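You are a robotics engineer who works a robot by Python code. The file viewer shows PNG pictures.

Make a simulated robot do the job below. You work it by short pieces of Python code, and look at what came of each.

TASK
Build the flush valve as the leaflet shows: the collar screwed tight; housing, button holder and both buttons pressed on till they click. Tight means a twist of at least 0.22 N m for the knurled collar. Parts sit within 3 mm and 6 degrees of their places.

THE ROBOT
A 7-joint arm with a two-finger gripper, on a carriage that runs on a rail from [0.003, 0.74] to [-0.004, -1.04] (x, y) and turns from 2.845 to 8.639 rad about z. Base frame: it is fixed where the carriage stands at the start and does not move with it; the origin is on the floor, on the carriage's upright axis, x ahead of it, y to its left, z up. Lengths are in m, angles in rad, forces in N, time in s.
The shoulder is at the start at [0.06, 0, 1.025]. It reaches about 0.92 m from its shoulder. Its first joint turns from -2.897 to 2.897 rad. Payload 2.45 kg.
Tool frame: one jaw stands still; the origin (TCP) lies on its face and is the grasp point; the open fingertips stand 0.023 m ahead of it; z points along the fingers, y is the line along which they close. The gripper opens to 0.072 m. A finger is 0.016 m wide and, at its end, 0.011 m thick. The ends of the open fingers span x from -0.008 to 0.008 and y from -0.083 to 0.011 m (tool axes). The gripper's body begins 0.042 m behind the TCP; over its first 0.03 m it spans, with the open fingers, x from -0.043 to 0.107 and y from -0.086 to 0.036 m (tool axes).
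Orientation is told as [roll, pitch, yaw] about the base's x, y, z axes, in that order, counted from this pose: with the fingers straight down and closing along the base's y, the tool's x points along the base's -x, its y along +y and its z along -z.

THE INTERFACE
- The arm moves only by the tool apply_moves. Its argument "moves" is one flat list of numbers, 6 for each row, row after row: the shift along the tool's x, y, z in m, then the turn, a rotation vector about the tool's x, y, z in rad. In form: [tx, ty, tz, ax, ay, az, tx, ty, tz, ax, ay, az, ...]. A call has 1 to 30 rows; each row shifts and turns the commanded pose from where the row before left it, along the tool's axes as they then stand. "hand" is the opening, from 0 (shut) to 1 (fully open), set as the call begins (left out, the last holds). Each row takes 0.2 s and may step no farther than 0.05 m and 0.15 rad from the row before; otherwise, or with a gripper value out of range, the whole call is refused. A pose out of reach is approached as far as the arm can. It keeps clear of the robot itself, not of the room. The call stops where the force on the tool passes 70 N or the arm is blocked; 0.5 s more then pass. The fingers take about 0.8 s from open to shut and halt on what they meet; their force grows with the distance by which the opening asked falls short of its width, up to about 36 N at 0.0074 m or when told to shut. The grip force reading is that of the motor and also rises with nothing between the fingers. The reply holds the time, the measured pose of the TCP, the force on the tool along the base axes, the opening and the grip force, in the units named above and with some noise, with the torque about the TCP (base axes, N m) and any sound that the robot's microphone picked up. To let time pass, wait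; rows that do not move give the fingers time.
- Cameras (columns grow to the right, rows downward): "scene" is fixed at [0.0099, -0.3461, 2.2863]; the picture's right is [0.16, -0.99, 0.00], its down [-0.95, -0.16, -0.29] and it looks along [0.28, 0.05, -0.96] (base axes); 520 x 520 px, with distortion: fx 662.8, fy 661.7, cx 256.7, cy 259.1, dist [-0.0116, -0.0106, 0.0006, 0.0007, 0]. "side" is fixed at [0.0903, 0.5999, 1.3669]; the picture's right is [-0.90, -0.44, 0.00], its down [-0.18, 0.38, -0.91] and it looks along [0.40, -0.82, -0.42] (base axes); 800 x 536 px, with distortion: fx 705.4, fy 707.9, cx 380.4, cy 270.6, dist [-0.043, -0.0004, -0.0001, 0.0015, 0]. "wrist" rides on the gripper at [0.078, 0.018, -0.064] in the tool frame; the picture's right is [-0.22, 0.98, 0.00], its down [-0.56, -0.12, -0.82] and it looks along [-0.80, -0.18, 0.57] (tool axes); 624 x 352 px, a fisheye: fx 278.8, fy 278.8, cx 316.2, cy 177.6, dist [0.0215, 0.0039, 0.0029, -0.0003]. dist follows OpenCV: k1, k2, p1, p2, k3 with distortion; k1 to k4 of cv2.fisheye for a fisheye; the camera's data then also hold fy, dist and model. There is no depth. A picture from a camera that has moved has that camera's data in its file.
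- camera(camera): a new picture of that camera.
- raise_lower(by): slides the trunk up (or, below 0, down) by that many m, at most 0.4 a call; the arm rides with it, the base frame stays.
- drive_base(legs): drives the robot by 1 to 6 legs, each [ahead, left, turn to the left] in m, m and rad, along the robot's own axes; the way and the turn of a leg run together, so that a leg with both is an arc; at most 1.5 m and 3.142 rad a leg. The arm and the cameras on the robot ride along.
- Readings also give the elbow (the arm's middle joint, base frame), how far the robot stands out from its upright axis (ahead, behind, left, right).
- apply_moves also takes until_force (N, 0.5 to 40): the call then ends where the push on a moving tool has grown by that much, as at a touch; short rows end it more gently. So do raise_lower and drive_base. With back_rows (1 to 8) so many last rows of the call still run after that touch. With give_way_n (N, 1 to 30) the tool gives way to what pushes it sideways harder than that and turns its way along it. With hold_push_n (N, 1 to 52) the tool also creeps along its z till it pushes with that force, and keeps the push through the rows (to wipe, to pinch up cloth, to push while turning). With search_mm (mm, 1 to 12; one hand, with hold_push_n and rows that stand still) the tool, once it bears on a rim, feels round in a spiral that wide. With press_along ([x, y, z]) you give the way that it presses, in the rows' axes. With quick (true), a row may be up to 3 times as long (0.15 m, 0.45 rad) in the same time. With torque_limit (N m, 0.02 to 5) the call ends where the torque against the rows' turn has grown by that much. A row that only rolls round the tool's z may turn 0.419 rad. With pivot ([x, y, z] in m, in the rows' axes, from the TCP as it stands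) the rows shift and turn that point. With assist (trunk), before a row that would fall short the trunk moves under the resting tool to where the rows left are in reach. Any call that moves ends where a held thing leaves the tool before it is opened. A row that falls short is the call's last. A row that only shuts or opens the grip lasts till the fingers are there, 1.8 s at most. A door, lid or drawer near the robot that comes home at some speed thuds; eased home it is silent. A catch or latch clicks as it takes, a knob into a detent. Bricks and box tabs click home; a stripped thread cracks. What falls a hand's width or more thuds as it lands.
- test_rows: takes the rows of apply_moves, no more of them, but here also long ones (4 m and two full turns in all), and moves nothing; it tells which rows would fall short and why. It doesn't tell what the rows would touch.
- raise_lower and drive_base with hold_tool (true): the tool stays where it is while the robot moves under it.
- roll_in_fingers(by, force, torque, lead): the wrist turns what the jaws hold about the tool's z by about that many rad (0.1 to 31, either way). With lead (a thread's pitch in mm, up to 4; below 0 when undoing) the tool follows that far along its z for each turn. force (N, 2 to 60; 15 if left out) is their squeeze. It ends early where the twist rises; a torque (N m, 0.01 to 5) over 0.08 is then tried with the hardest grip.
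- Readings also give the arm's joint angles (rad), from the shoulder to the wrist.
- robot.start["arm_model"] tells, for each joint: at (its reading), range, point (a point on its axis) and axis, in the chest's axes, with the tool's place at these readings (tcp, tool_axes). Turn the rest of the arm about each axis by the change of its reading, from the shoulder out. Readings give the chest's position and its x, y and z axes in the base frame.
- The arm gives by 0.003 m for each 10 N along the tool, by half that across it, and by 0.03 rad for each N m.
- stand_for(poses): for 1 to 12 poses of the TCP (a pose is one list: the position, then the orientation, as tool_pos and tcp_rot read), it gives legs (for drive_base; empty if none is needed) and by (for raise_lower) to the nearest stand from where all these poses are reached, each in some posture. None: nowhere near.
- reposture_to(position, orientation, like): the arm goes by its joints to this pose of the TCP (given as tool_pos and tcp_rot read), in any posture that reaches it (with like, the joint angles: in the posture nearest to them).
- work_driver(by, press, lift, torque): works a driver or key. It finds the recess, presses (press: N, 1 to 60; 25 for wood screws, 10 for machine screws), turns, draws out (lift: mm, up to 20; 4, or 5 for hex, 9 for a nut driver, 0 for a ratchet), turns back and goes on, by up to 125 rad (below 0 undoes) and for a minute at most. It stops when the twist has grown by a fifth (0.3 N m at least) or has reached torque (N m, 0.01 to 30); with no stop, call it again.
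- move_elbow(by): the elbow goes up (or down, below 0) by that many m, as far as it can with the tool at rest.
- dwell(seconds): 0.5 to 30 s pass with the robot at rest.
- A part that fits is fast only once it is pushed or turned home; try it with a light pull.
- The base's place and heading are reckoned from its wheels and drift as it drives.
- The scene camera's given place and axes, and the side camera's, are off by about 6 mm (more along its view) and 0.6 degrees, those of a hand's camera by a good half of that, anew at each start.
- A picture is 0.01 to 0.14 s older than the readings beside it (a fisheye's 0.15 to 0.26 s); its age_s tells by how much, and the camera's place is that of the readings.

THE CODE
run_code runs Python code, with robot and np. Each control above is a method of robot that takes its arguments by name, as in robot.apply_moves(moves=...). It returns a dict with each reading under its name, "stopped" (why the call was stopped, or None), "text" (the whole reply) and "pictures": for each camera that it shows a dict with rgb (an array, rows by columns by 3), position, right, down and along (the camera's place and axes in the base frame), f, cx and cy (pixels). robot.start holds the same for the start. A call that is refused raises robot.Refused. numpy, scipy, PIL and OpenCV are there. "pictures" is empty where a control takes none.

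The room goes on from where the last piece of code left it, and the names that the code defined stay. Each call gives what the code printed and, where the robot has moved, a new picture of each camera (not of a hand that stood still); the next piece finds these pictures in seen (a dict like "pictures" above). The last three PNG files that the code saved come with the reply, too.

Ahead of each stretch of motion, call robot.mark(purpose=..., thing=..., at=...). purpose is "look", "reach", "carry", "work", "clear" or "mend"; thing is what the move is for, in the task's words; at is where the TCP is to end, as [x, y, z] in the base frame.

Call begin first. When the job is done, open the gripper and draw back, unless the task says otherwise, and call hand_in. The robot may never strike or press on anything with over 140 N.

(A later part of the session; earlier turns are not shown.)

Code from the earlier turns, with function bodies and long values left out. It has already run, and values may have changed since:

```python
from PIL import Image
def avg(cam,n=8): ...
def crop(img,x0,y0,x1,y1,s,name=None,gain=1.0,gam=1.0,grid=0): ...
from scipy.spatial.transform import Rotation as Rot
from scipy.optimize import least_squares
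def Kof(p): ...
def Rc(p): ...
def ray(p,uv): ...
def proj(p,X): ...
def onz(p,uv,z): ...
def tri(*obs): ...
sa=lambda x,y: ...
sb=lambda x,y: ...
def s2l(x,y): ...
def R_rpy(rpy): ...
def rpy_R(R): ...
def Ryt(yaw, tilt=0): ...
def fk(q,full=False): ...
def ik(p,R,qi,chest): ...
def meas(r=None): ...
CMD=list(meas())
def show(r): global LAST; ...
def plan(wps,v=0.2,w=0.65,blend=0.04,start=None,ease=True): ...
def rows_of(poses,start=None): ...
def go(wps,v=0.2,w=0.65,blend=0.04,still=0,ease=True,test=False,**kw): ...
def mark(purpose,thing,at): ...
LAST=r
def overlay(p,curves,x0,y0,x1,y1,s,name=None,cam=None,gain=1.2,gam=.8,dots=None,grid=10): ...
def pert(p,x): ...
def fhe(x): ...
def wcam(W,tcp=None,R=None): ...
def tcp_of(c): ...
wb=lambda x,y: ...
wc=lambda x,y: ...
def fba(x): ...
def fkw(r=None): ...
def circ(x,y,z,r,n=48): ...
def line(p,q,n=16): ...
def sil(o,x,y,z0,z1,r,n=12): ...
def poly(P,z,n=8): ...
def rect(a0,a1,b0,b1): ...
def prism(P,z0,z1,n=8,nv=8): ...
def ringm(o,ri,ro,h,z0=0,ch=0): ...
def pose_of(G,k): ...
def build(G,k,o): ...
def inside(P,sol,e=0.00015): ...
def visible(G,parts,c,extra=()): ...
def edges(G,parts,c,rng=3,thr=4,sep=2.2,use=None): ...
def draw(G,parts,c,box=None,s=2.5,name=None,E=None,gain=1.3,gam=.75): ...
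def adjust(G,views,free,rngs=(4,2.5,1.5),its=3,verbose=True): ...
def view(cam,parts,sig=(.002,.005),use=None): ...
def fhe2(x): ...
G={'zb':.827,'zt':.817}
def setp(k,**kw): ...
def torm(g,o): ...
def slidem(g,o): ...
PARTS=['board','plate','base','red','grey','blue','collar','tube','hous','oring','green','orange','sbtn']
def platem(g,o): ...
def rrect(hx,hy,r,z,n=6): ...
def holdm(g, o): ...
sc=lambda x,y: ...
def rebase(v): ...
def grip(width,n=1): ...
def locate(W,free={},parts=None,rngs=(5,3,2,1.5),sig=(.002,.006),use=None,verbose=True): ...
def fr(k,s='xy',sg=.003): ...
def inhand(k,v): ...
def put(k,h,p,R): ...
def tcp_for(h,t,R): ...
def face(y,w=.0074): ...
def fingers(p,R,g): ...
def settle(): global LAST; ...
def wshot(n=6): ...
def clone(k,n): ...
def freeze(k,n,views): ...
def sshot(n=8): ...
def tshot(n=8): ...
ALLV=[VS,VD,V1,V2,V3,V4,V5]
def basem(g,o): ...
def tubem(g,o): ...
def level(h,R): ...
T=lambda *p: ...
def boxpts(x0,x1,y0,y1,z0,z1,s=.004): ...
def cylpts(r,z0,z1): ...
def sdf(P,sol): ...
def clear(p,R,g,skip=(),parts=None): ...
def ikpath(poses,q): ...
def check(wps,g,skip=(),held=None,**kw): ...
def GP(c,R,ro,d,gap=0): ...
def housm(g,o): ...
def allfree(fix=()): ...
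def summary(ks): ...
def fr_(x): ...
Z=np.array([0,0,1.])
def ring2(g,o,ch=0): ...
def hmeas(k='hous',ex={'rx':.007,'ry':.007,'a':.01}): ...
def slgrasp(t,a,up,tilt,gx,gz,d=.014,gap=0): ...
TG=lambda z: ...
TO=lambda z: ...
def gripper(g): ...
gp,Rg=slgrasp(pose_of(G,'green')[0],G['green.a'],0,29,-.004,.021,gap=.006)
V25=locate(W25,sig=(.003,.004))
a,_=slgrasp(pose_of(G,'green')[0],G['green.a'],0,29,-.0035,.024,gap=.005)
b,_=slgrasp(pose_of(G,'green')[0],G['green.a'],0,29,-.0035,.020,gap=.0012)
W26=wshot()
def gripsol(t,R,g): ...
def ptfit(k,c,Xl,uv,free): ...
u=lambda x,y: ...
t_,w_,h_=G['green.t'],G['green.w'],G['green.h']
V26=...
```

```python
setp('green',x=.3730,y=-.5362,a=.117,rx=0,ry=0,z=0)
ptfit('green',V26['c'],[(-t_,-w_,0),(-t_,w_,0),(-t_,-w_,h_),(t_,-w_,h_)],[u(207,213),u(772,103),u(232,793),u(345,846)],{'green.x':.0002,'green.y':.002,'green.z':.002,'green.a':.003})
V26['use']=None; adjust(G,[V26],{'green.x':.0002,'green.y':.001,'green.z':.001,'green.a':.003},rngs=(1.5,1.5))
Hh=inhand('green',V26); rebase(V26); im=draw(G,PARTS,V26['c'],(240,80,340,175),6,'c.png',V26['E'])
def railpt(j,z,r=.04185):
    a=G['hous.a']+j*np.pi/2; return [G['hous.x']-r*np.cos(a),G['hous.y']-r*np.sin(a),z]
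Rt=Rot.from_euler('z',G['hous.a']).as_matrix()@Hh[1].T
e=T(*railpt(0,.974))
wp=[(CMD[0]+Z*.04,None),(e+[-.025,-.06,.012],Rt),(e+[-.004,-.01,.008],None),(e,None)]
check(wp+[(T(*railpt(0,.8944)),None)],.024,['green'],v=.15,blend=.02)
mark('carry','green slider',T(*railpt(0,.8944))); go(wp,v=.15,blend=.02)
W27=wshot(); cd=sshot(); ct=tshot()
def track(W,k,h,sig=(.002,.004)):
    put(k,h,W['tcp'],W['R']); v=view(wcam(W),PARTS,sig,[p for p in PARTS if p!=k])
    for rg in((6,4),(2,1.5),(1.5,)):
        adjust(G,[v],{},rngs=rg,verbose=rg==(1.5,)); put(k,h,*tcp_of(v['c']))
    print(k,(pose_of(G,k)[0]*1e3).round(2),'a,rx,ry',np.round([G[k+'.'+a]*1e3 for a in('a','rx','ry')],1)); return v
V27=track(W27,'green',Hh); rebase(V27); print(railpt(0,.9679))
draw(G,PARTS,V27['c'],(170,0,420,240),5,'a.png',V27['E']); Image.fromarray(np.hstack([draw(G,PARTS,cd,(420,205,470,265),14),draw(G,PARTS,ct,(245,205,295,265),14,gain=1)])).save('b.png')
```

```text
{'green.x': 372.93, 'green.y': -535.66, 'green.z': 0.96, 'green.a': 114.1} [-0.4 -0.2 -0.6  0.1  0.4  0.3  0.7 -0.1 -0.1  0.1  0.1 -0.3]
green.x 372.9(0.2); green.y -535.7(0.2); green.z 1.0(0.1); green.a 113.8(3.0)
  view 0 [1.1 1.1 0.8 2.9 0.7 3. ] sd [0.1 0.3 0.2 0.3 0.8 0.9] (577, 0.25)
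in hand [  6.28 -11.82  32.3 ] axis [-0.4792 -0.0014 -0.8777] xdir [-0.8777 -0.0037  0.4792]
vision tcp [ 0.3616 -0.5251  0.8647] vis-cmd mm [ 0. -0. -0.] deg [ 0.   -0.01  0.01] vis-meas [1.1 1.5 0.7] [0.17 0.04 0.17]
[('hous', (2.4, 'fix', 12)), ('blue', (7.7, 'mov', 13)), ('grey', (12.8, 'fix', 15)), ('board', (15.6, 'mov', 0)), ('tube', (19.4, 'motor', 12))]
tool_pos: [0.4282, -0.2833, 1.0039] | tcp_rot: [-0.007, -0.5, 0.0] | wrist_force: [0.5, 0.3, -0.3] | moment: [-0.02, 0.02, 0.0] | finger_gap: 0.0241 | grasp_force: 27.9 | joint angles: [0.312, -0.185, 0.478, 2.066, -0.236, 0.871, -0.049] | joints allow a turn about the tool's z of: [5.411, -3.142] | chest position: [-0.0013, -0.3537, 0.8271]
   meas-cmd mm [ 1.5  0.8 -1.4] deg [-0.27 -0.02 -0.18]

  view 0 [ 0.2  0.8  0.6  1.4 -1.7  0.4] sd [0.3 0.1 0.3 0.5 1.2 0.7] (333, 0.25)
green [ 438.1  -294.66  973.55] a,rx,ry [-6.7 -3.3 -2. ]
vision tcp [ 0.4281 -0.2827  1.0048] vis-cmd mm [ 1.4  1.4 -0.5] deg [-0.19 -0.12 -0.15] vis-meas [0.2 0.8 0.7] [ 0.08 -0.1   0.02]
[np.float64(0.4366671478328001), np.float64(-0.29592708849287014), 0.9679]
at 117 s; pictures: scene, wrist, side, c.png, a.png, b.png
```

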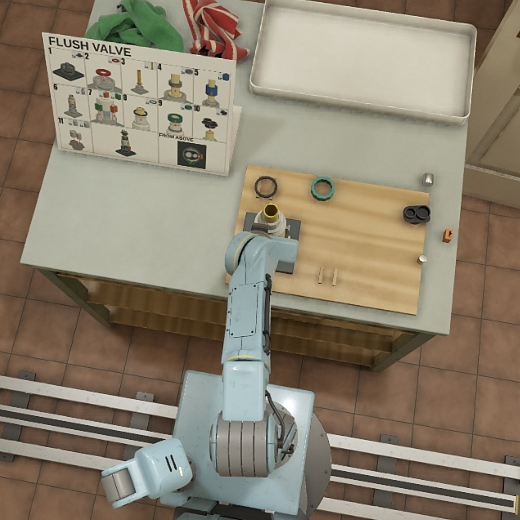

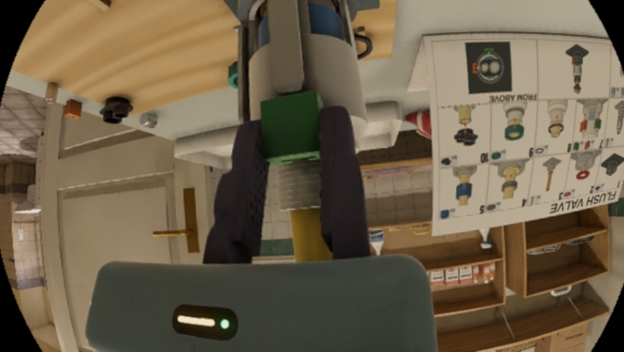

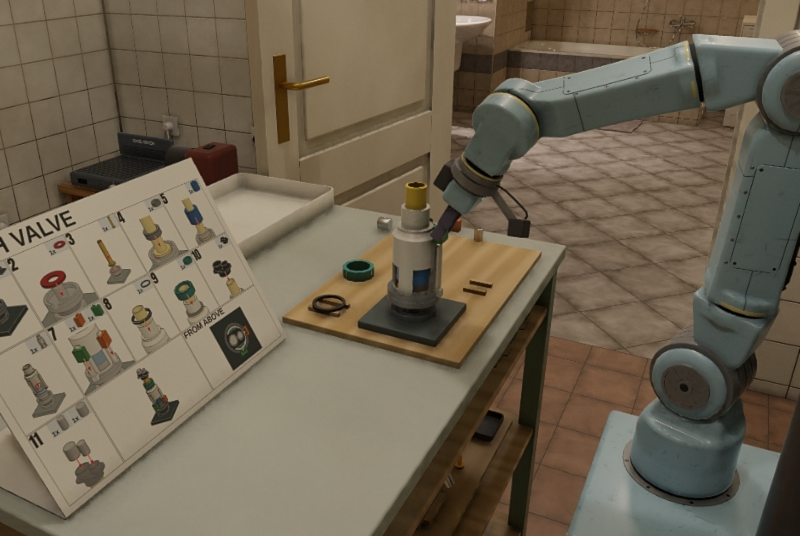

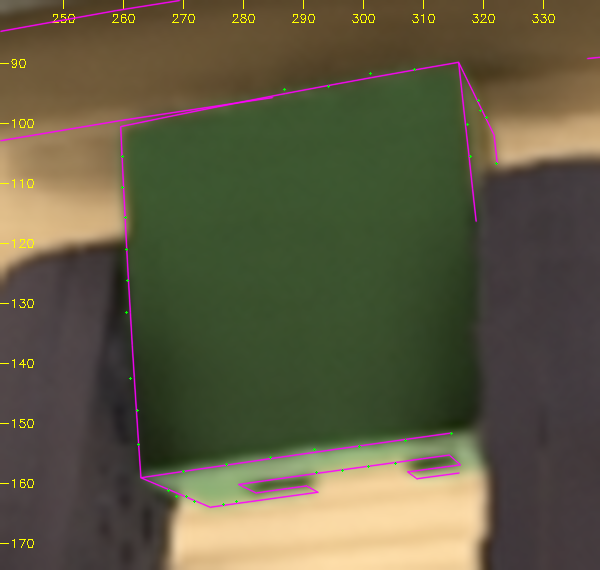

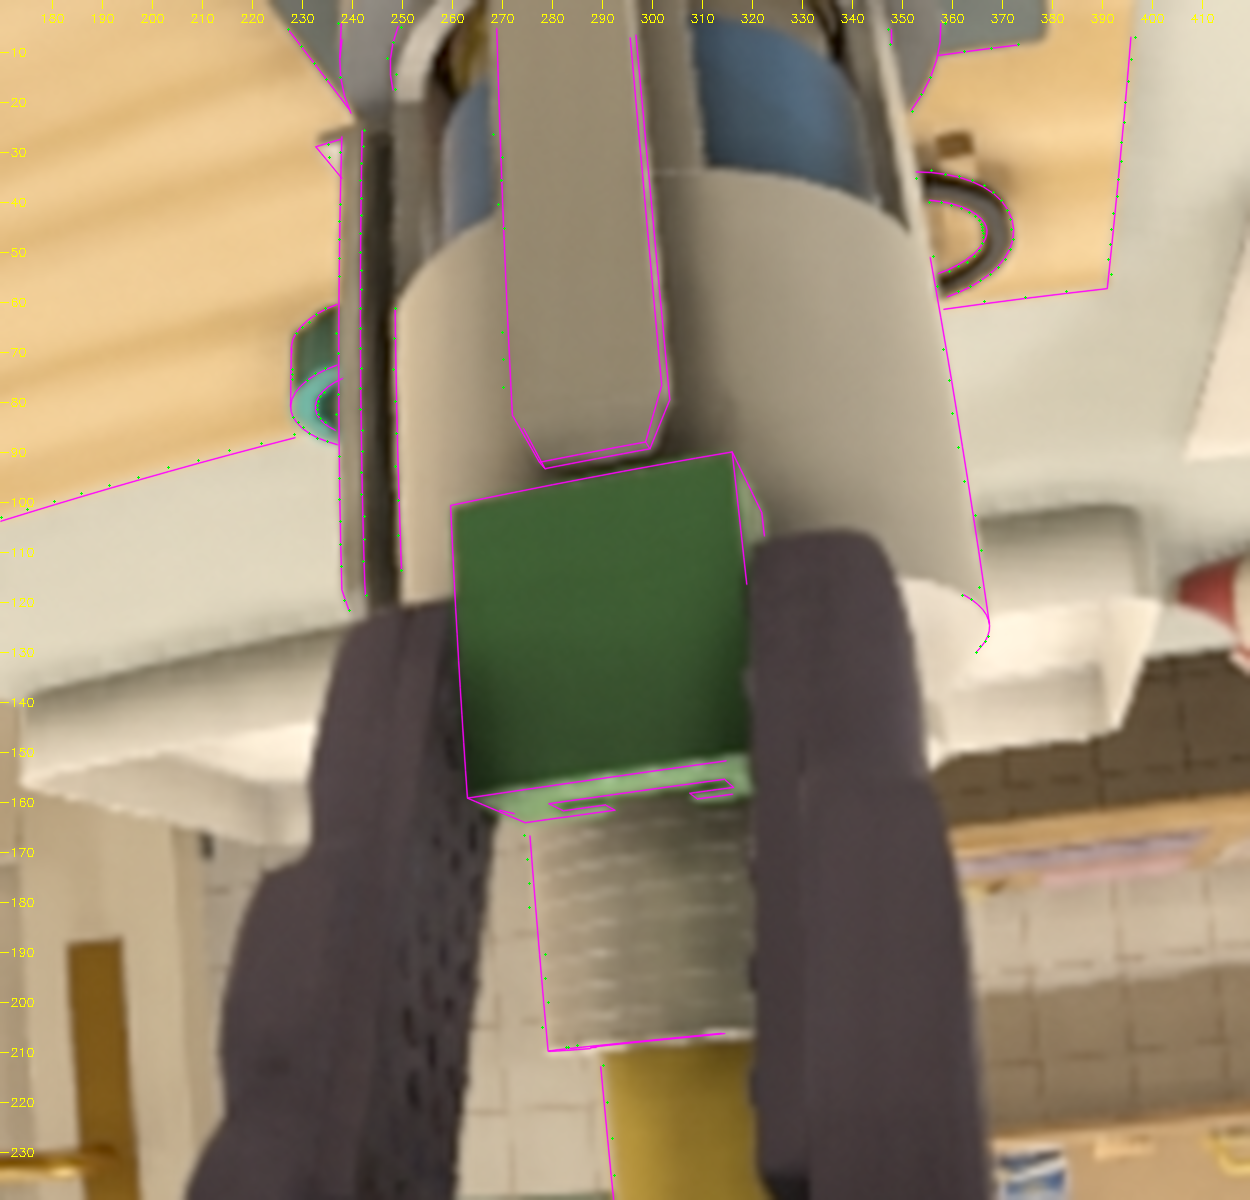

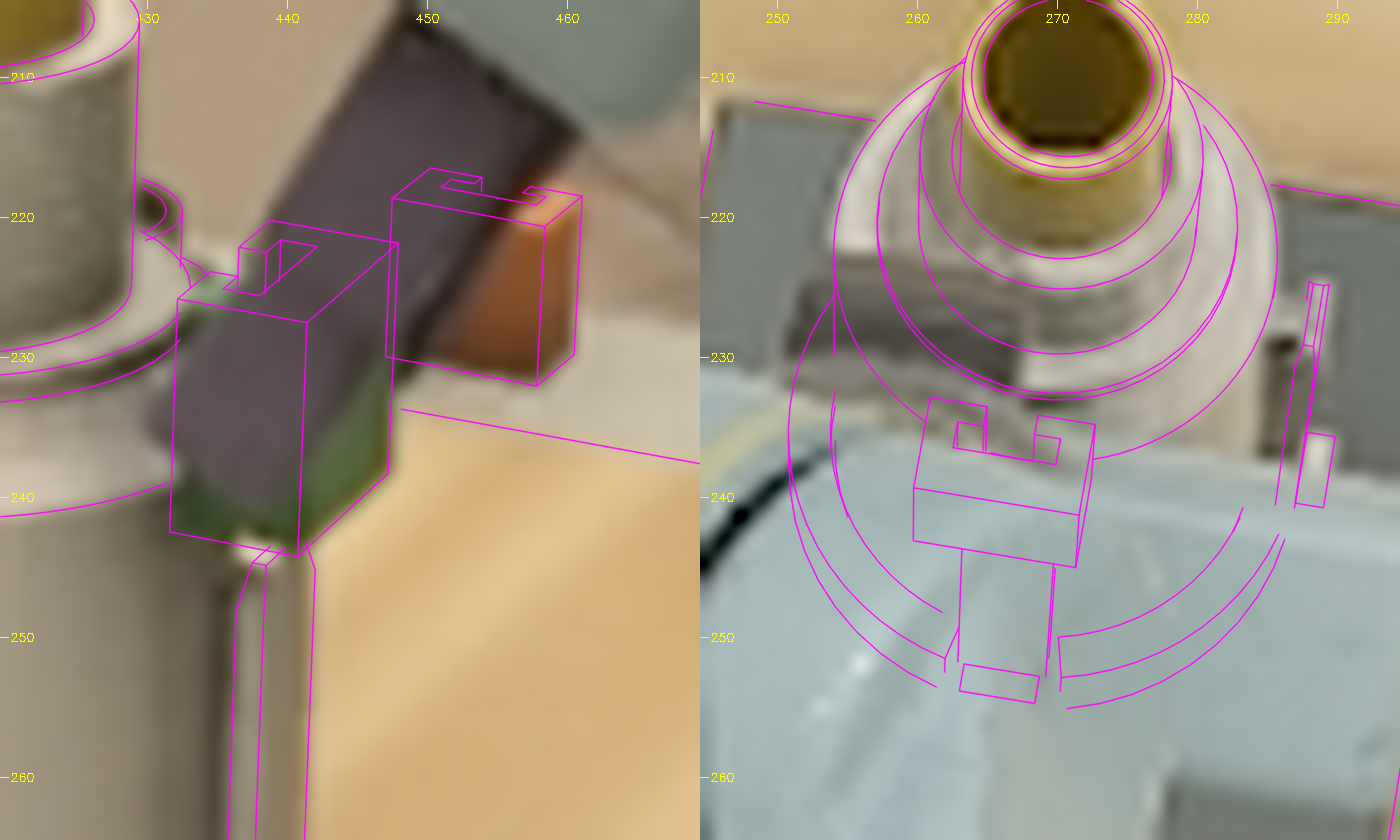

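```python
Rt=CMD[1].copy()
mark('carry','green slider',T(*railpt(0,.8944)))
go([(T(*railpt(0,.9695)),Rt)],v=.012)
W28=wshot(); V28=track(W28,'green',Hh); rebase(V28); err=pose_of(G,'green')[0]-railpt(0,.9695); print('err',err*1e3)
if np.hypot(*err[:2])<.0009:
    r=go([(T(*railpt(0,.967)),Rt),(T(*railpt(0,.958)),None)],v=.012,blend=.001,until_force=4)
    if not r['stopped']: r=go([(T(*railpt(0,.8935)),None)],v=.025,until_force=4)
    W29=wshot(); print(LAST['mean force']); V29=track(W29,'green',Hh); draw(G,PARTS,V29['c'],(170,0,420,240),5,'a.png',V29['E'])
```

```text
tool_pos: [0.4247, -0.2854, 1.0] | tcp_rot: [-0.007, -0.5, 0.0] | wrist_force: [-0.6, 0.5, -0.3] | moment: [0.01, 0.0, 0.01] | finger_gap: 0.0241 | grasp_force: 28.4 | joint angles: [0.311, -0.192, 0.468, 2.084, -0.223, 0.857, -0.058] | joints allow a turn about the tool's z of: [5.411, -3.142] | chest position: [-0.0013, -0.3537, 0.8271]
   meas-cmd mm [-2.  -1.5 -0.8] deg [-0.08  0.1  -0.02]

  view 0 [ 0.1  0.2  0.7  0.7 -2.1  0.7] sd [0.3 0.1 0.3 0.5 1.1 0.7] (350, 0.25)
green [ 434.96 -297.04  969.71] a,rx,ry [-6.4 -4.  -2.4]
vision tcp [ 0.4249 -0.285   1.001 ] vis-cmd mm [-1.7 -1.1  0.2] deg [-0.04 -0.02  0.02] vis-meas [0.1 0.3 0.9] [ 0.04 -0.12  0.04]
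err [-1.7082 -1.1091  0.213 ]
at 118 s; pictures: scene, wrist, side
```

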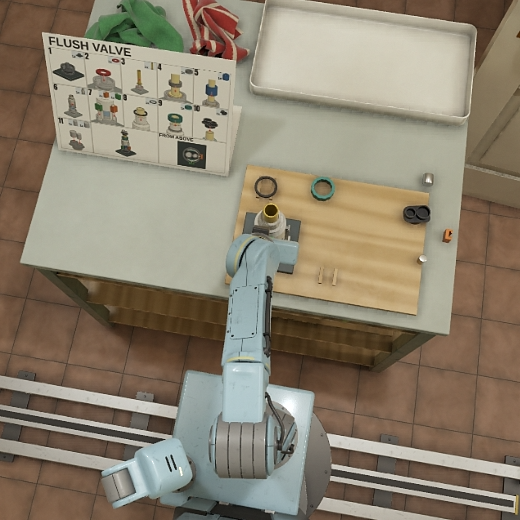

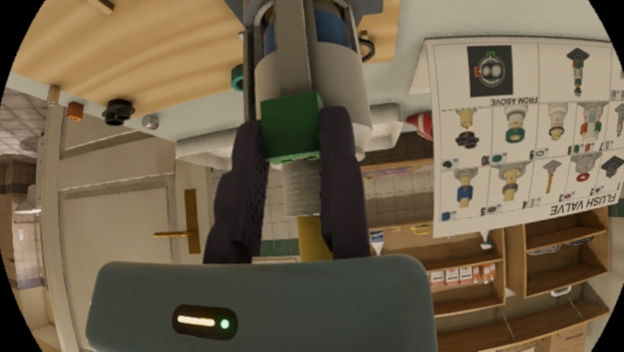

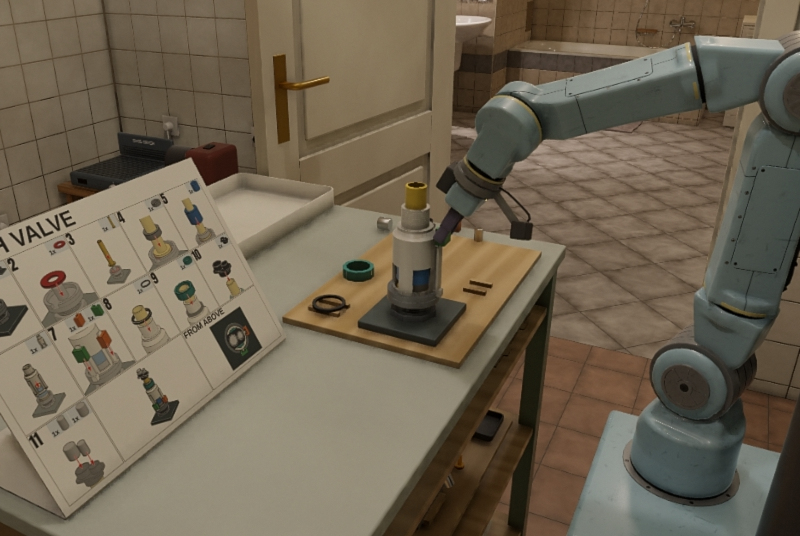

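```python
go([(CMD[0]+[.0012,.0008,-.0006],Rt)],v=.004)
W28=wshot(); V28=track(W28,'green',Hh); err=pose_of(G,'green')[0]-railpt(0,.969); print('err',err*1e3)
if abs(err[0])<.0008 and abs(err[1])<.0012:
    rebase(V28); dxy=np.r_[-.5*err[:2],0]; z0=G['green.z']; p0=CMD[0].copy()
    r=go([(p0+dxy-Z*.001,Rt),(p0+dxy+Z*(.958-z0),None)],v=.012,blend=.001,until_force=4)
    if not r['stopped']: r=go([(p0+dxy+Z*(.8935-z0),None)],v=.025,until_force=4)
    W29=wshot(); print(LAST['mean force']); V29=track(W29,'green',Hh); draw(G,PARTS,V29['c'],(170,0,420,240),5,'a.png',V29['E'])
```

```text
tool_pos: [0.426, -0.2846, 1.0002] | tcp_rot: [-0.007, -0.5, 0.0] | wrist_force: [0.1, 0.1, 0.4] | moment: [-0.01, -0.01, 0.0] | finger_gap: 0.0241 | grasp_force: 27.8 | joint angles: [0.312, -0.188, 0.473, 2.082, -0.229, 0.853, -0.051] | joints allow a turn about the tool's z of: [5.411, -3.142] | chest position: [-0.0013, -0.3537, 0.8271]
   meas-cmd mm [-0.1 -0.4 -0.2] deg [-0.08  0.1  -0.02]

  view 0 [-0.   0.6 -0.1  1.  -1.9  0.5] sd [0.3 0.1 0.3 0.5 1.1 0.6] (347, 0.25)
green [ 436.01 -295.9   969.02] a,rx,ry [-6.6 -3.7 -2.2]
err [-0.6524  0.0245  0.0185]
vision tcp [ 0.426  -0.2839  1.0003] vis-cmd mm [-0.1  0.3 -0.1] deg [-0.02 -0.01  0.01] vis-meas [0.  0.7 0.1] [ 0.06 -0.11  0.03]
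tool_pos: [0.4256, -0.285, 0.9875] | tcp_rot: [-0.007, -0.5, 0.0] | wrist_force: [0.3, 0.1, 0.8] | moment: [0.04, -0.01, 0.01] | finger_gap: 0.0241 | grasp_force: 27.7 | joint angles: [0.312, -0.18, 0.482, 2.112, -0.225, 0.81, -0.023] | joints allow a turn about the tool's z of: [5.411, -3.142] | chest position: [-0.0013, -0.3537, 0.8271]
   meas-cmd mm [-0.7 -1.1 -1.8] deg [-0.08  0.1  -0.02]
STOPPED stopped in row 15: the force on the tool changed by as much as was asked; the commanded pose now lies on the row's line, as far along as the tool got
tool_pos: [0.4269, -0.2851, 0.9255] | tcp_rot: [-0.009, -0.5, 0.0] | wrist_force: [0.0, -1.0, 0.7] | moment: [0.02, 0.01, -0.01] | finger_gap: 0.0241 | grasp_force: 27.7 | joint angles: [0.328, -0.112, 0.532, 2.258, -0.253, 0.571, 0.147] | joints allow a turn about the tool's z of: [5.236, -3.316] | chest position: [-0.0013, -0.3537, 0.8271] | stopped in row 15: the force on the tool changed by as much as was asked; the commanded pose now lies on the row's line, as far along as the tool got
   meas-cmd mm [0. 0. 0.] deg [-0.18  0.1  -0.08]
[-0.11, -0.29, 0.67]

  view 0 [-0.1  0.9  0.3  1.1 -3.5  0.4] sd [0.2 0.1 0.2 0.5 1.2 0.7] (312, 0.13)
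green [ 436.96 -296.18  894.84] a,rx,ry [-6.7 -3.7 -3.8]
at 126 s; pictures: scene, wrist, side, a.png
```

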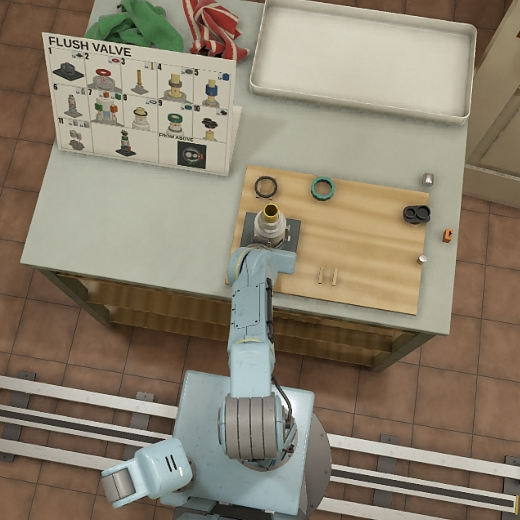

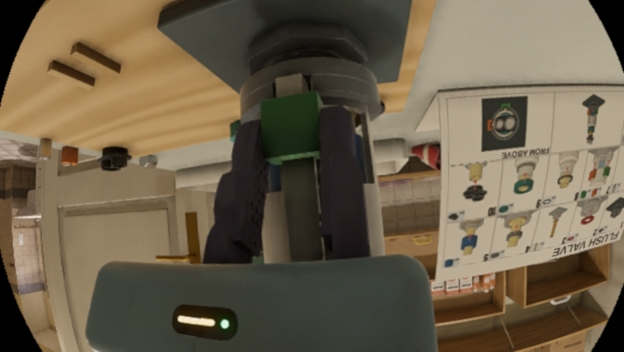

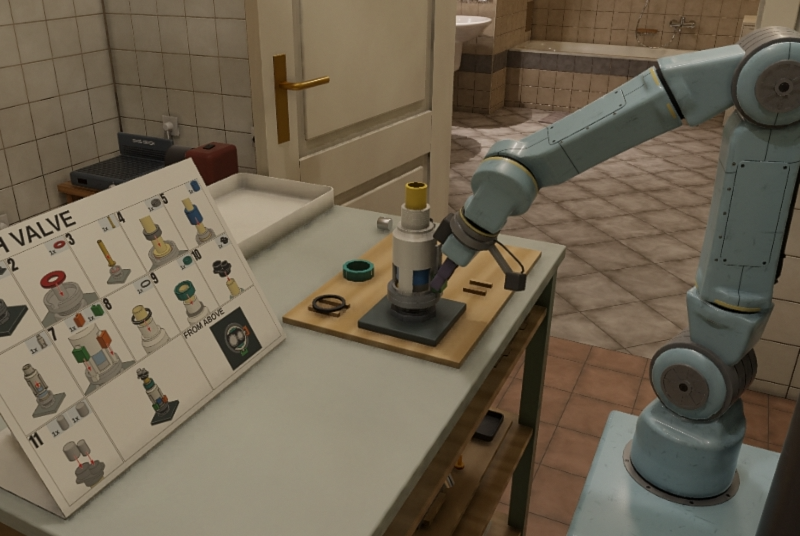

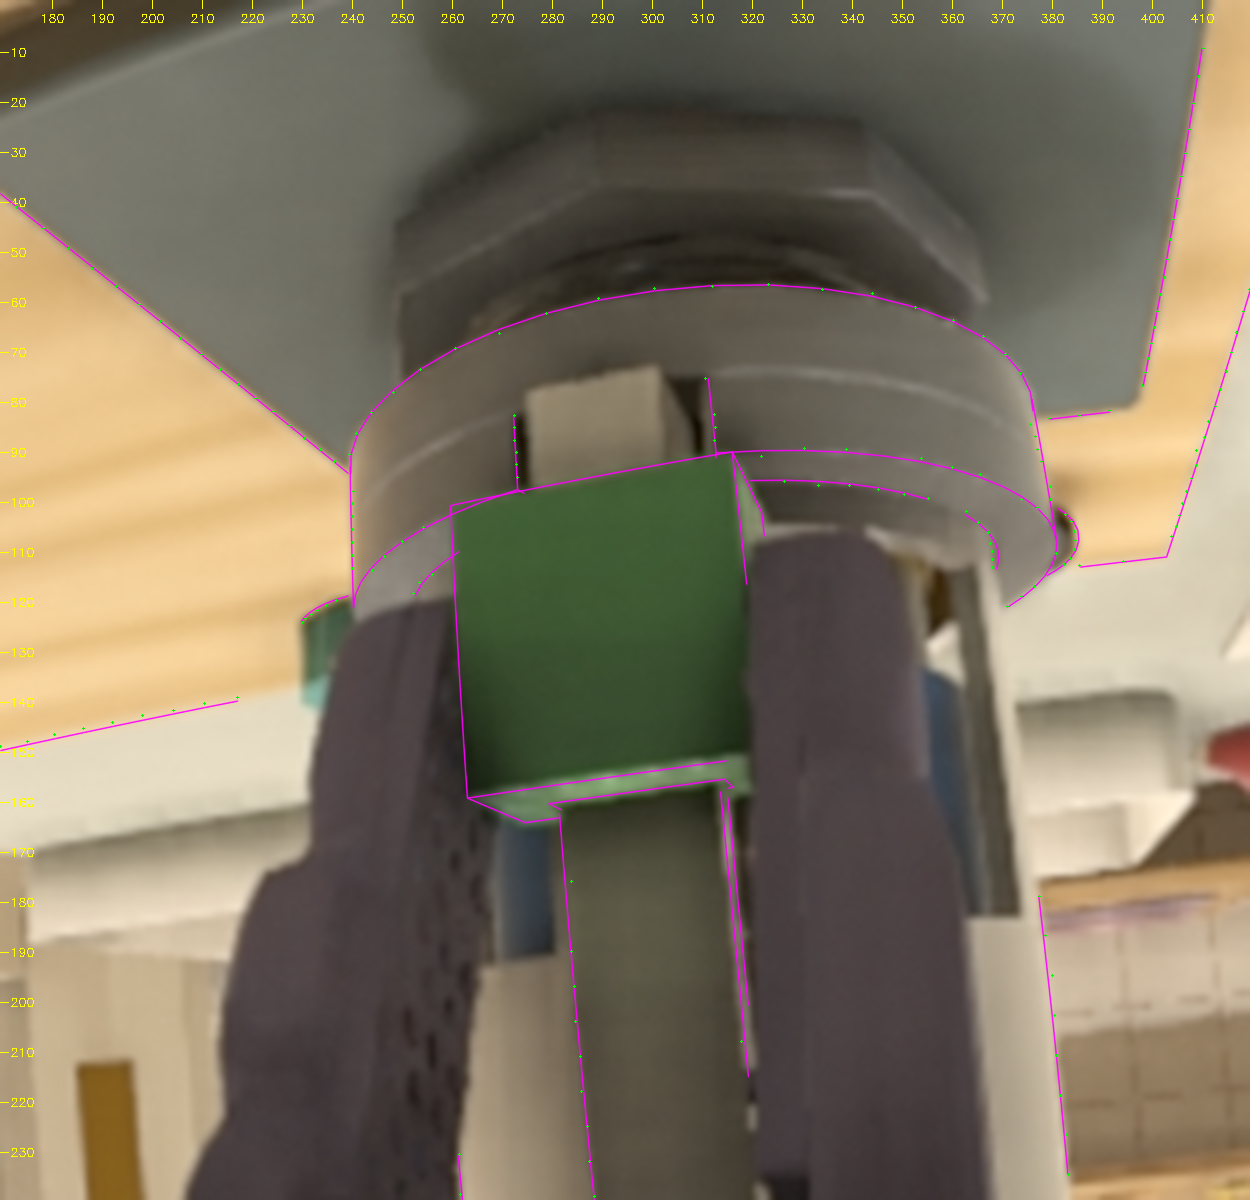

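```python
CMD[:]=tcp_of(V29['c']); p0=CMD[0].copy(); setp('green',z=.8945,rx=0,ry=0)
gp,Ro=slgrasp(pose_of(G,'orange')[0],G['orange.a'],1,41,-.005,.0235,gap=.006); pre=gp+Z*.032
wp=[(p0+[-.003,.003,.003],None),(p0+[-.025,.004,.035],None),(p0+[-.01,-.10,.06],Ryt(10,-18)),(pre+[-.02,.05,.05],Ryt(78,33)),(pre+Z*.015,Ro),(pre,None)]
check(wp+[(gp,None)],.036,v=.17,blend=.02); go(wp,test=True)
e,Re=slgrasp(railpt(1,.974),np.pi/2,1,41,-.005,.0235)
wp2=[(gp,Ro),(gp+Z*.06,None),([.53,-.52,.99],Ryt(0,12)),(e+[0,-.04,.012],Ryt(-85,39)),(e,Re),(e-Z*.08,None)]
for q,e_ in ikpath(plan(wp+wp2,v=.17,blend=.02),np.array(LAST['joint angles']))[::3]: print(q.round(2),round(e_,3))
```

```text
[('green', (2.0, 'fix', 0)), ('orange', (5.6, 'mov', 19)), ('hous', (7.1, 'fix', 0)), ('holder', (12.0, 'body', 20)), ('table', (12.0, 'fix', 20))]
20 every row is in reach
[-0.04 -0.12  0.2   2.26 -0.36  0.6   0.24] 0.0
[-0.1  -0.17 -0.05  2.15 -0.24  0.89 -0.27] 0.0
[ 0.17 -0.04 -0.02  1.96 -0.27  1.18 -0.87] 0.0
[ 0.26  0.13 -0.    1.8  -0.49  1.33 -1.24] 0.0
[ 0.31  0.28 -0.    1.65 -0.73  1.41 -1.55] 0.0
[ 0.35  0.42 -0.01  1.53 -0.96  1.4  -1.81] 0.0
[ 0.4   0.53 -0.01  1.56 -1.14  1.11 -1.76] 0.0
[ 0.41  0.52  0.    1.52 -1.13  1.17 -1.81] 0.0
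[ 0.36  0.52 -0.    1.41 -1.07  1.48 -1.7 ] 0.0
[ 0.33  0.52 -0.    1.31 -1.    1.75 -1.54] 0.0
[ 0.32  0.5  -0.    1.26 -0.9   1.93 -1.32] 0.0
[ 0.31  0.45 -0.    1.27 -0.75  1.99 -1.01] 0.0
[ 0.31  0.45 -0.01  1.26 -0.69  2.16 -0.75] 0.0
[ 0.32  0.42 -0.01  1.3  -0.56  2.23 -0.44] 0.0
[ 0.32  0.37 -0.01  1.4  -0.34  2.17 -0.05] 0.0
[ 0.32  0.28 -0.01  1.55 -0.07  2.    0.37] 0.0
[ 0.26  0.26 -0.    1.78  0.2   1.66  0.57] 0.0
at 126 s; pictures: scene, wrist, side
```

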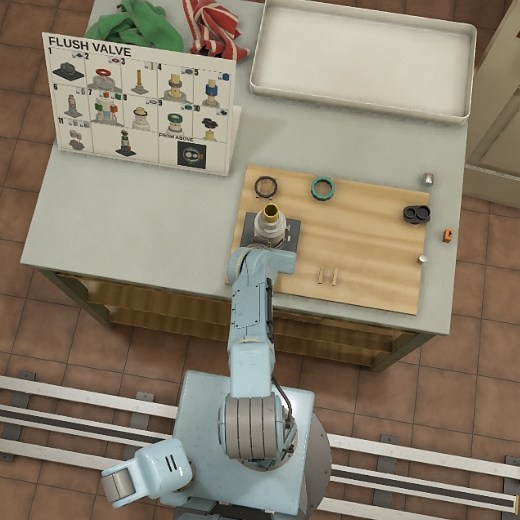

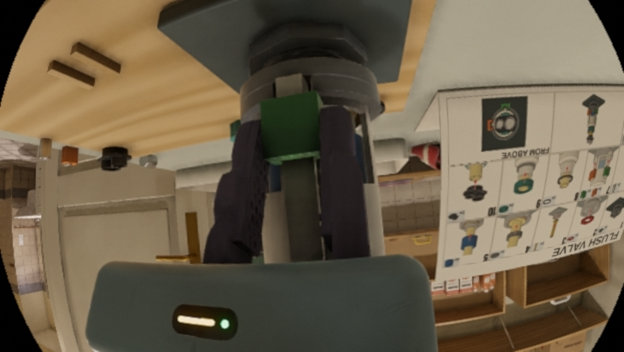

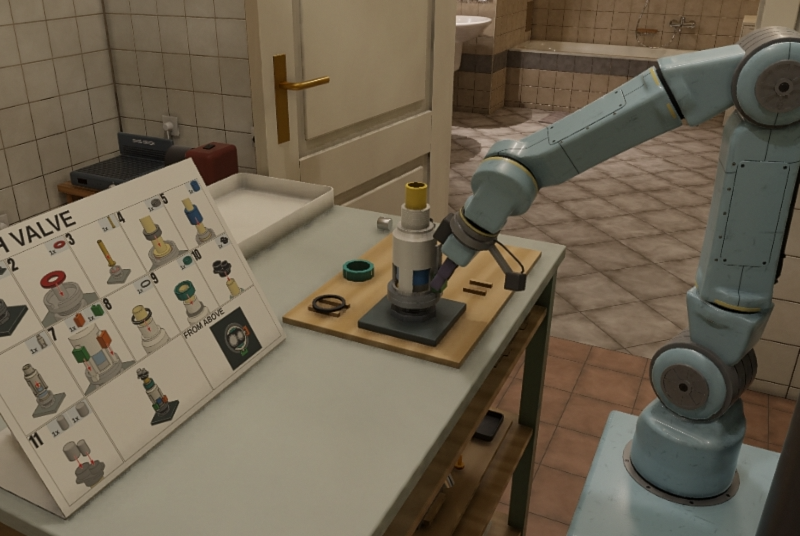

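```python
mark('clear','green slider',wp[1][0]); grip(.033)
mark('reach','orange slider',gp); go(wp,v=.17,blend=.02,hand=.038/.072)
W30=wshot(); V30=locate(W30,sig=(.003,.004)); 
V30['sig']=(.001,.003); ALLV.append(V30)
fre=allfree(fix=('tube','tube#f')); fre.pop('tube.ro')
for k in('hous.x','hous.y','hous.z','hous.a','green.x','green.y','green.z','green.a'): fre.pop(k)
adjust(G,ALLV,fre,rngs=(3,2,1.5),its=2,verbose=False); summary(['base','green','hous','holder','orange','sbtn','oring','collar']); print(G['zb'],G['zt'],[v['rms'] for v in ALLV]); print(tcp_of(V30['c'])[0]-CMD[0])
draw(G,PARTS,V30['c'],(0,0,624,280),2.6,'a.png',V30['E']); cd=sshot(); ct=tshot(); Image.fromarray(np.hstack([draw(G,PARTS,cd,(370,160,460,330),6),draw(G,PARTS,ct,(225,180,310,282),10,gain=1)])).save('b.png')
```

```text
tool_pos: [0.4269, -0.2851, 0.9255] | tcp_rot: [-0.007, -0.5, 0.0] | wrist_force: [0.0, 0.0, -0.7] | mean force: [-0.08, -0.06, 0.33] | moment: [-0.02, 0.03, 0.0] | finger_gap: 0.0334 | grasp_force: 0.0 | joint angles: [0.328, -0.112, 0.532, 2.258, -0.253, 0.571, 0.147] | joints allow a turn about the tool's z of: [5.236, -3.316] | chest position: [-0.0013, -0.3537, 0.8271]
   meas-cmd mm [-0.  -0.9 -0.6] deg [-0.06  0.2  -0.02]
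tool_pos: [0.5459, -0.6889, 0.8858] | tcp_rot: [0.004, 0.71, 1.536] | wrist_force: [-0.4, -0.6, -1.0] | moment: [0.0, -0.01, 0.0] | finger_gap: 0.038 | grasp_force: 0.0 | joint angles: [0.377, 0.539, -0.044, 1.567, -1.119, 1.086, -1.766] | joints allow a turn about the tool's z of: [6.283, -1.222] | chest position: [-0.0014, -0.3537, 0.8271]
   meas-cmd mm [-3.1 -1.  -1.1] deg [ 0.33  0.16 -0.08]

  view 0 [ 2.5  0.  -1.1  5.1  6.3 -2.5] sd [0.3 0.3 0.2 2.4 1.6 0.9] (173, 0.29)
base x=478.5 y=-295.8 z=890.3 ro=40.9 ri=34.2 d=7.6 rp=12.0 hp=23.2 rt=8.9 hb=17.6 nw=9.4 a=-4.0
green t=7.1 w=12.4 h=25.9 ws=7.7 wl=3.8 tl=3.0 tb=7.1 x=437.0 y=-296.2 a=-6.7 rx=0.0 ry=0.0 z=894.5
hous x=478.5 y=-296.1 a=-4.0 ro=33.5 h1=94.8 rs=27.0 h2=107.8 rn=20.8 ri=16.1 h=137.2 xr=41.5 wr=7.0 hr=85.1 tr=3.1 ht=5.0 cw=2.0 ct=0.8 xk=46.0 wk=6.1 hk=11.6 rx=0.0 ry=0.0 z=882.9
holder x=603.1 y=-623.3 a=3358.9 r0=20.5 h0=14.1 h1=16.0 h2=28.0 hx=20.4 hy=30.9 rc=14.5 yl=13.5 ys=-16.0 rl=14.0 rs=10.2 w=2.4
orange t=7.1 w=12.3 h=25.3 ws=7.8 wl=3.8 tl=3.0 tb=7.6 x=566.7 y=-702.7 a=-1607.8
sbtn x=494.8 y=-646.4 ro=8.3 h=25.9
oring x=613.8 y=-266.3 z=839.6 R=24.2 r=3.1
collar x=631.6 y=-399.7 ri=21.0 ro=27.4 h=17.7 zc=1.4
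0.8321385010116898 0.8205798271282299 [(814, 0.12), (904, 0.13), (1037, 0.13), (791, 0.13), (608, 0.24), (764, 0.14), (692, 0.13), (787, 0.13), (624, 0.13), (447, 0.13), (509, 0.15), (634, 0.14), (394, 0.17), (537, 0.14), (640, 0.23), (176, 0.25)]
[-0.0015 -0.0006 -0.0014]
at 132 s; pictures: scene, wrist, side, a.png, b.png
```

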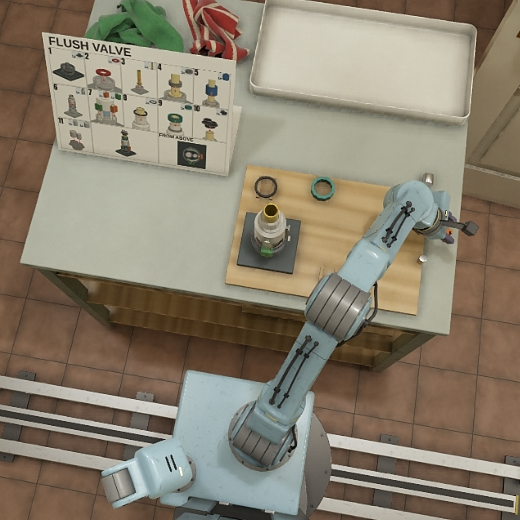

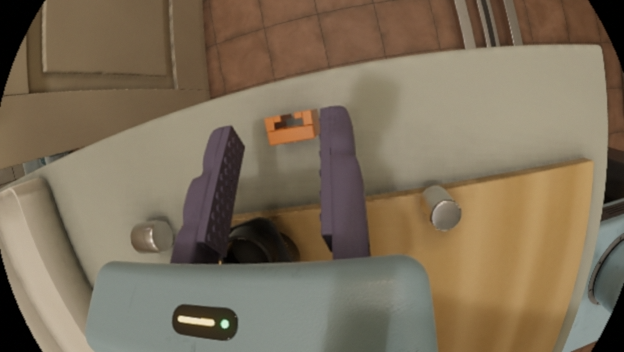

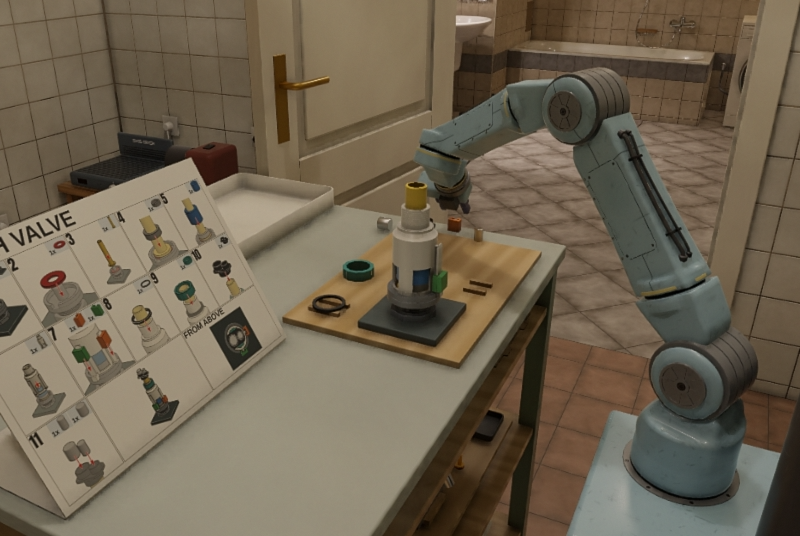

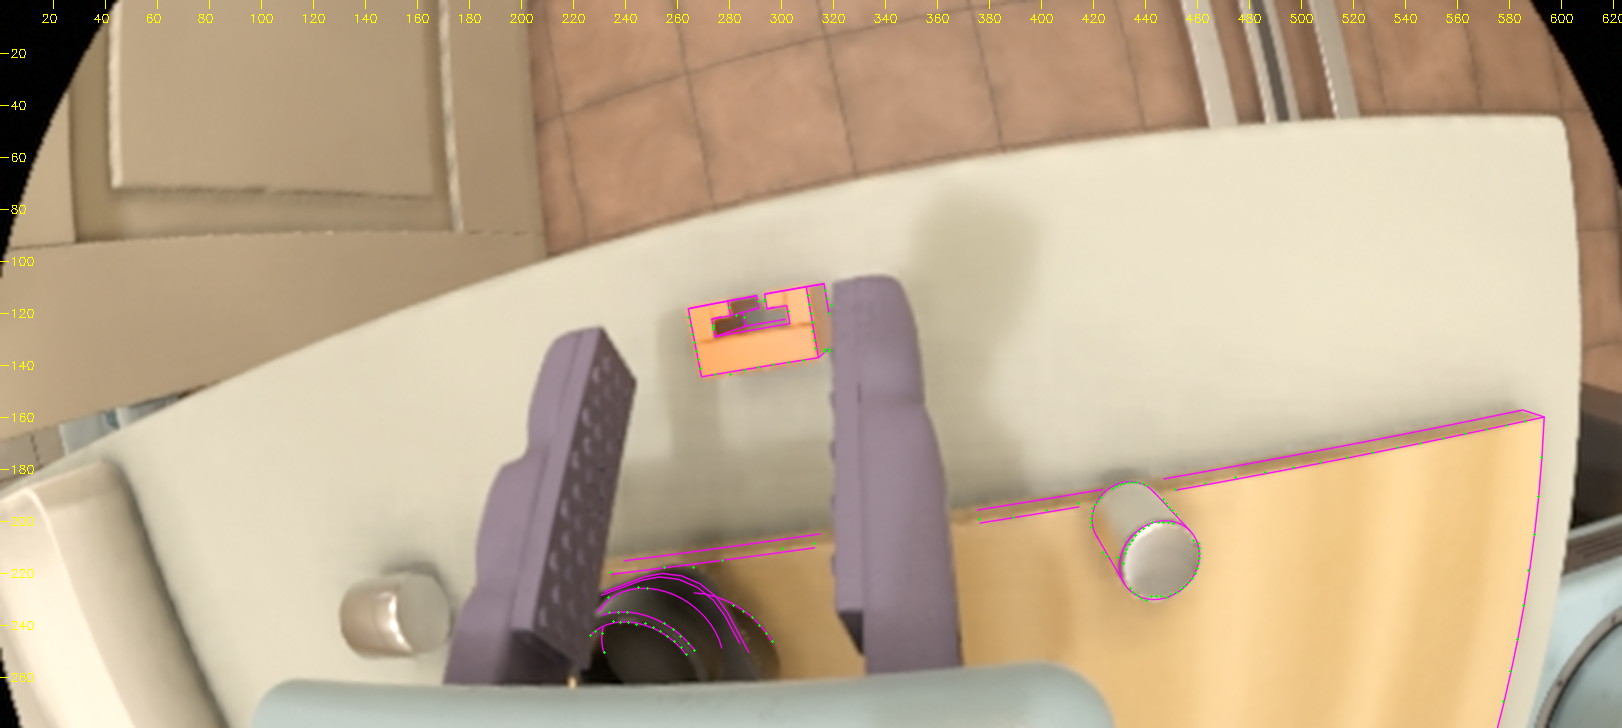

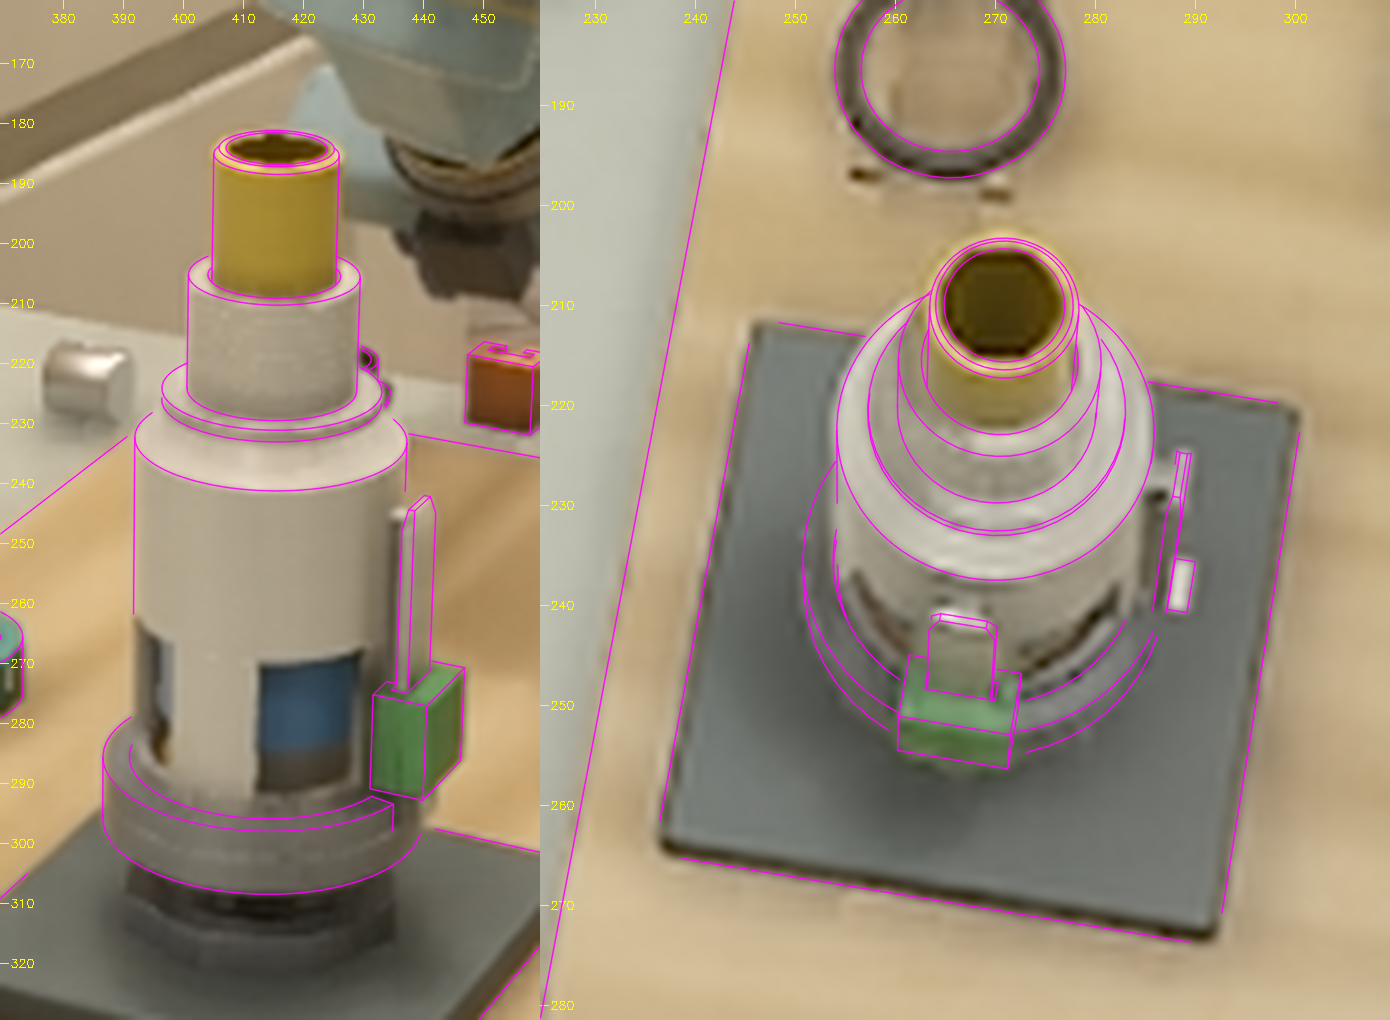

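```python
def soft(v,f=.6):
    p,R=tcp_of(v['c']); d=p-CMD[0]; w=Rot.from_matrix(R@CMD[1].T).as_rotvec(); print('vis-cmd',(d*1e3).round(1),np.degrees(w).round(2))
    CMD[:]=[CMD[0]+f*d,Rot.from_rotvec(f*w).as_matrix()@CMD[1]]
soft(V30); freeze('orange','orange#0',ALLV)
a,Ro=slgrasp(pose_of(G,'orange')[0],G['orange.a'],1,41,-.005,.027,gap=.005); b,_=slgrasp(pose_of(G,'orange')[0],G['orange.a'],1,41,-.005,.0235,gap=.001)
mark('reach','orange slider',b)
go([(a,Ro),(b,None)],v=.04,blend=.003)
grip(.018)
W31=wshot(); print(LAST['mean force']); V31=locate(W31,sig=(.002,.003),use=[k for k in PARTS if k!='orange'])
p,R=tcp_of(V31['c']); t=pose_of(G,'orange')[0]; t=t+R[:,1]*(-.012-(t-p)@R[:,1]); setp('orange',x=t[0],y=t[1])
V31['use']=None; adjust(G,[V31],{**fr('orange','xy',.001),'orange.a':.01,'orange.z':.0003},rngs=(3,2,1.5)); Hh=inhand('orange',V31); soft(V31)
draw(G,PARTS,V31['c'],(240,80,340,175),10,'a.png',V31['E'],gain=1)
Image.fromarray(np.hstack([crop(W30['rgbf'],120,205,180,265,12,gain=1.3),crop(W31['rgbf'],90,215,160,275,12,gain=1.3)])).save('b.png')
```

```text
vis-cmd [-1.5 -0.6 -1.4] [ 0.53  0.32 -0.36]
tool_pos: [0.5534, -0.6887, 0.8532] | tcp_rot: [0.004, 0.718, 1.534] | wrist_force: [0.9, -0.7, -0.3] | moment: [0.02, 0.02, -0.02] | finger_gap: 0.038 | grasp_force: 0.0 | joint angles: [0.38, 0.586, -0.028, 1.59, -1.164, 1.042, -1.667] | joints allow a turn about the tool's z of: [6.283, -1.396] | chest position: [-0.0012, -0.353, 0.8275]
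   meas-cmd mm [-0.7 -0.6 -1.4] deg [-0.13  0.18 -0.14]
tool_pos: [0.5533, -0.6887, 0.8533] | tcp_rot: [0.004, 0.718, 1.533] | wrist_force: [0.0, -0.4, 0.7] | mean force: [0.17, 0.19, 0.03] | moment: [0.01, 0.01, 0.0] | finger_gap: 0.0238 | grasp_force: 27.7 | joint angles: [0.38, 0.586, -0.028, 1.59, -1.164, 1.042, -1.667] | joints allow a turn about the tool's z of: [6.283, -1.396] | chest position: [-0.0013, -0.353, 0.8275]
   meas-cmd mm [-0.8 -0.6 -1.3] deg [-0.13  0.18 -0.2 ]
[-0.16, 0.12, 0.28]

  view 0 [ 1.   1.3 -0.4  4.2  1.5  0.8] sd [0.4 0.4 0.6 2.6 2.4 1.6] (88, 0.5)
orange.x 565.5(0.3); orange.y -702.1(0.3); orange.a -1601.5(7.0); orange.z 0.0(0.3)
  view 0 [1.3 1.  0.2 3.7 1.6 0. ] sd [0.3 0.4 0.4 2.5 2.2 1.5] (143, 0.35)
in hand [-10.68 -11.76  34.21] axis [ 0.6551  0.0048 -0.7555] xdir [ 0.7555 -0.0097  0.655 ]
vis-cmd [ 0.4  0.8 -1.1] [ 0.08  0.27 -0.2 ]
at 135 s; pictures: scene, wrist, side, a.png, b.png
```

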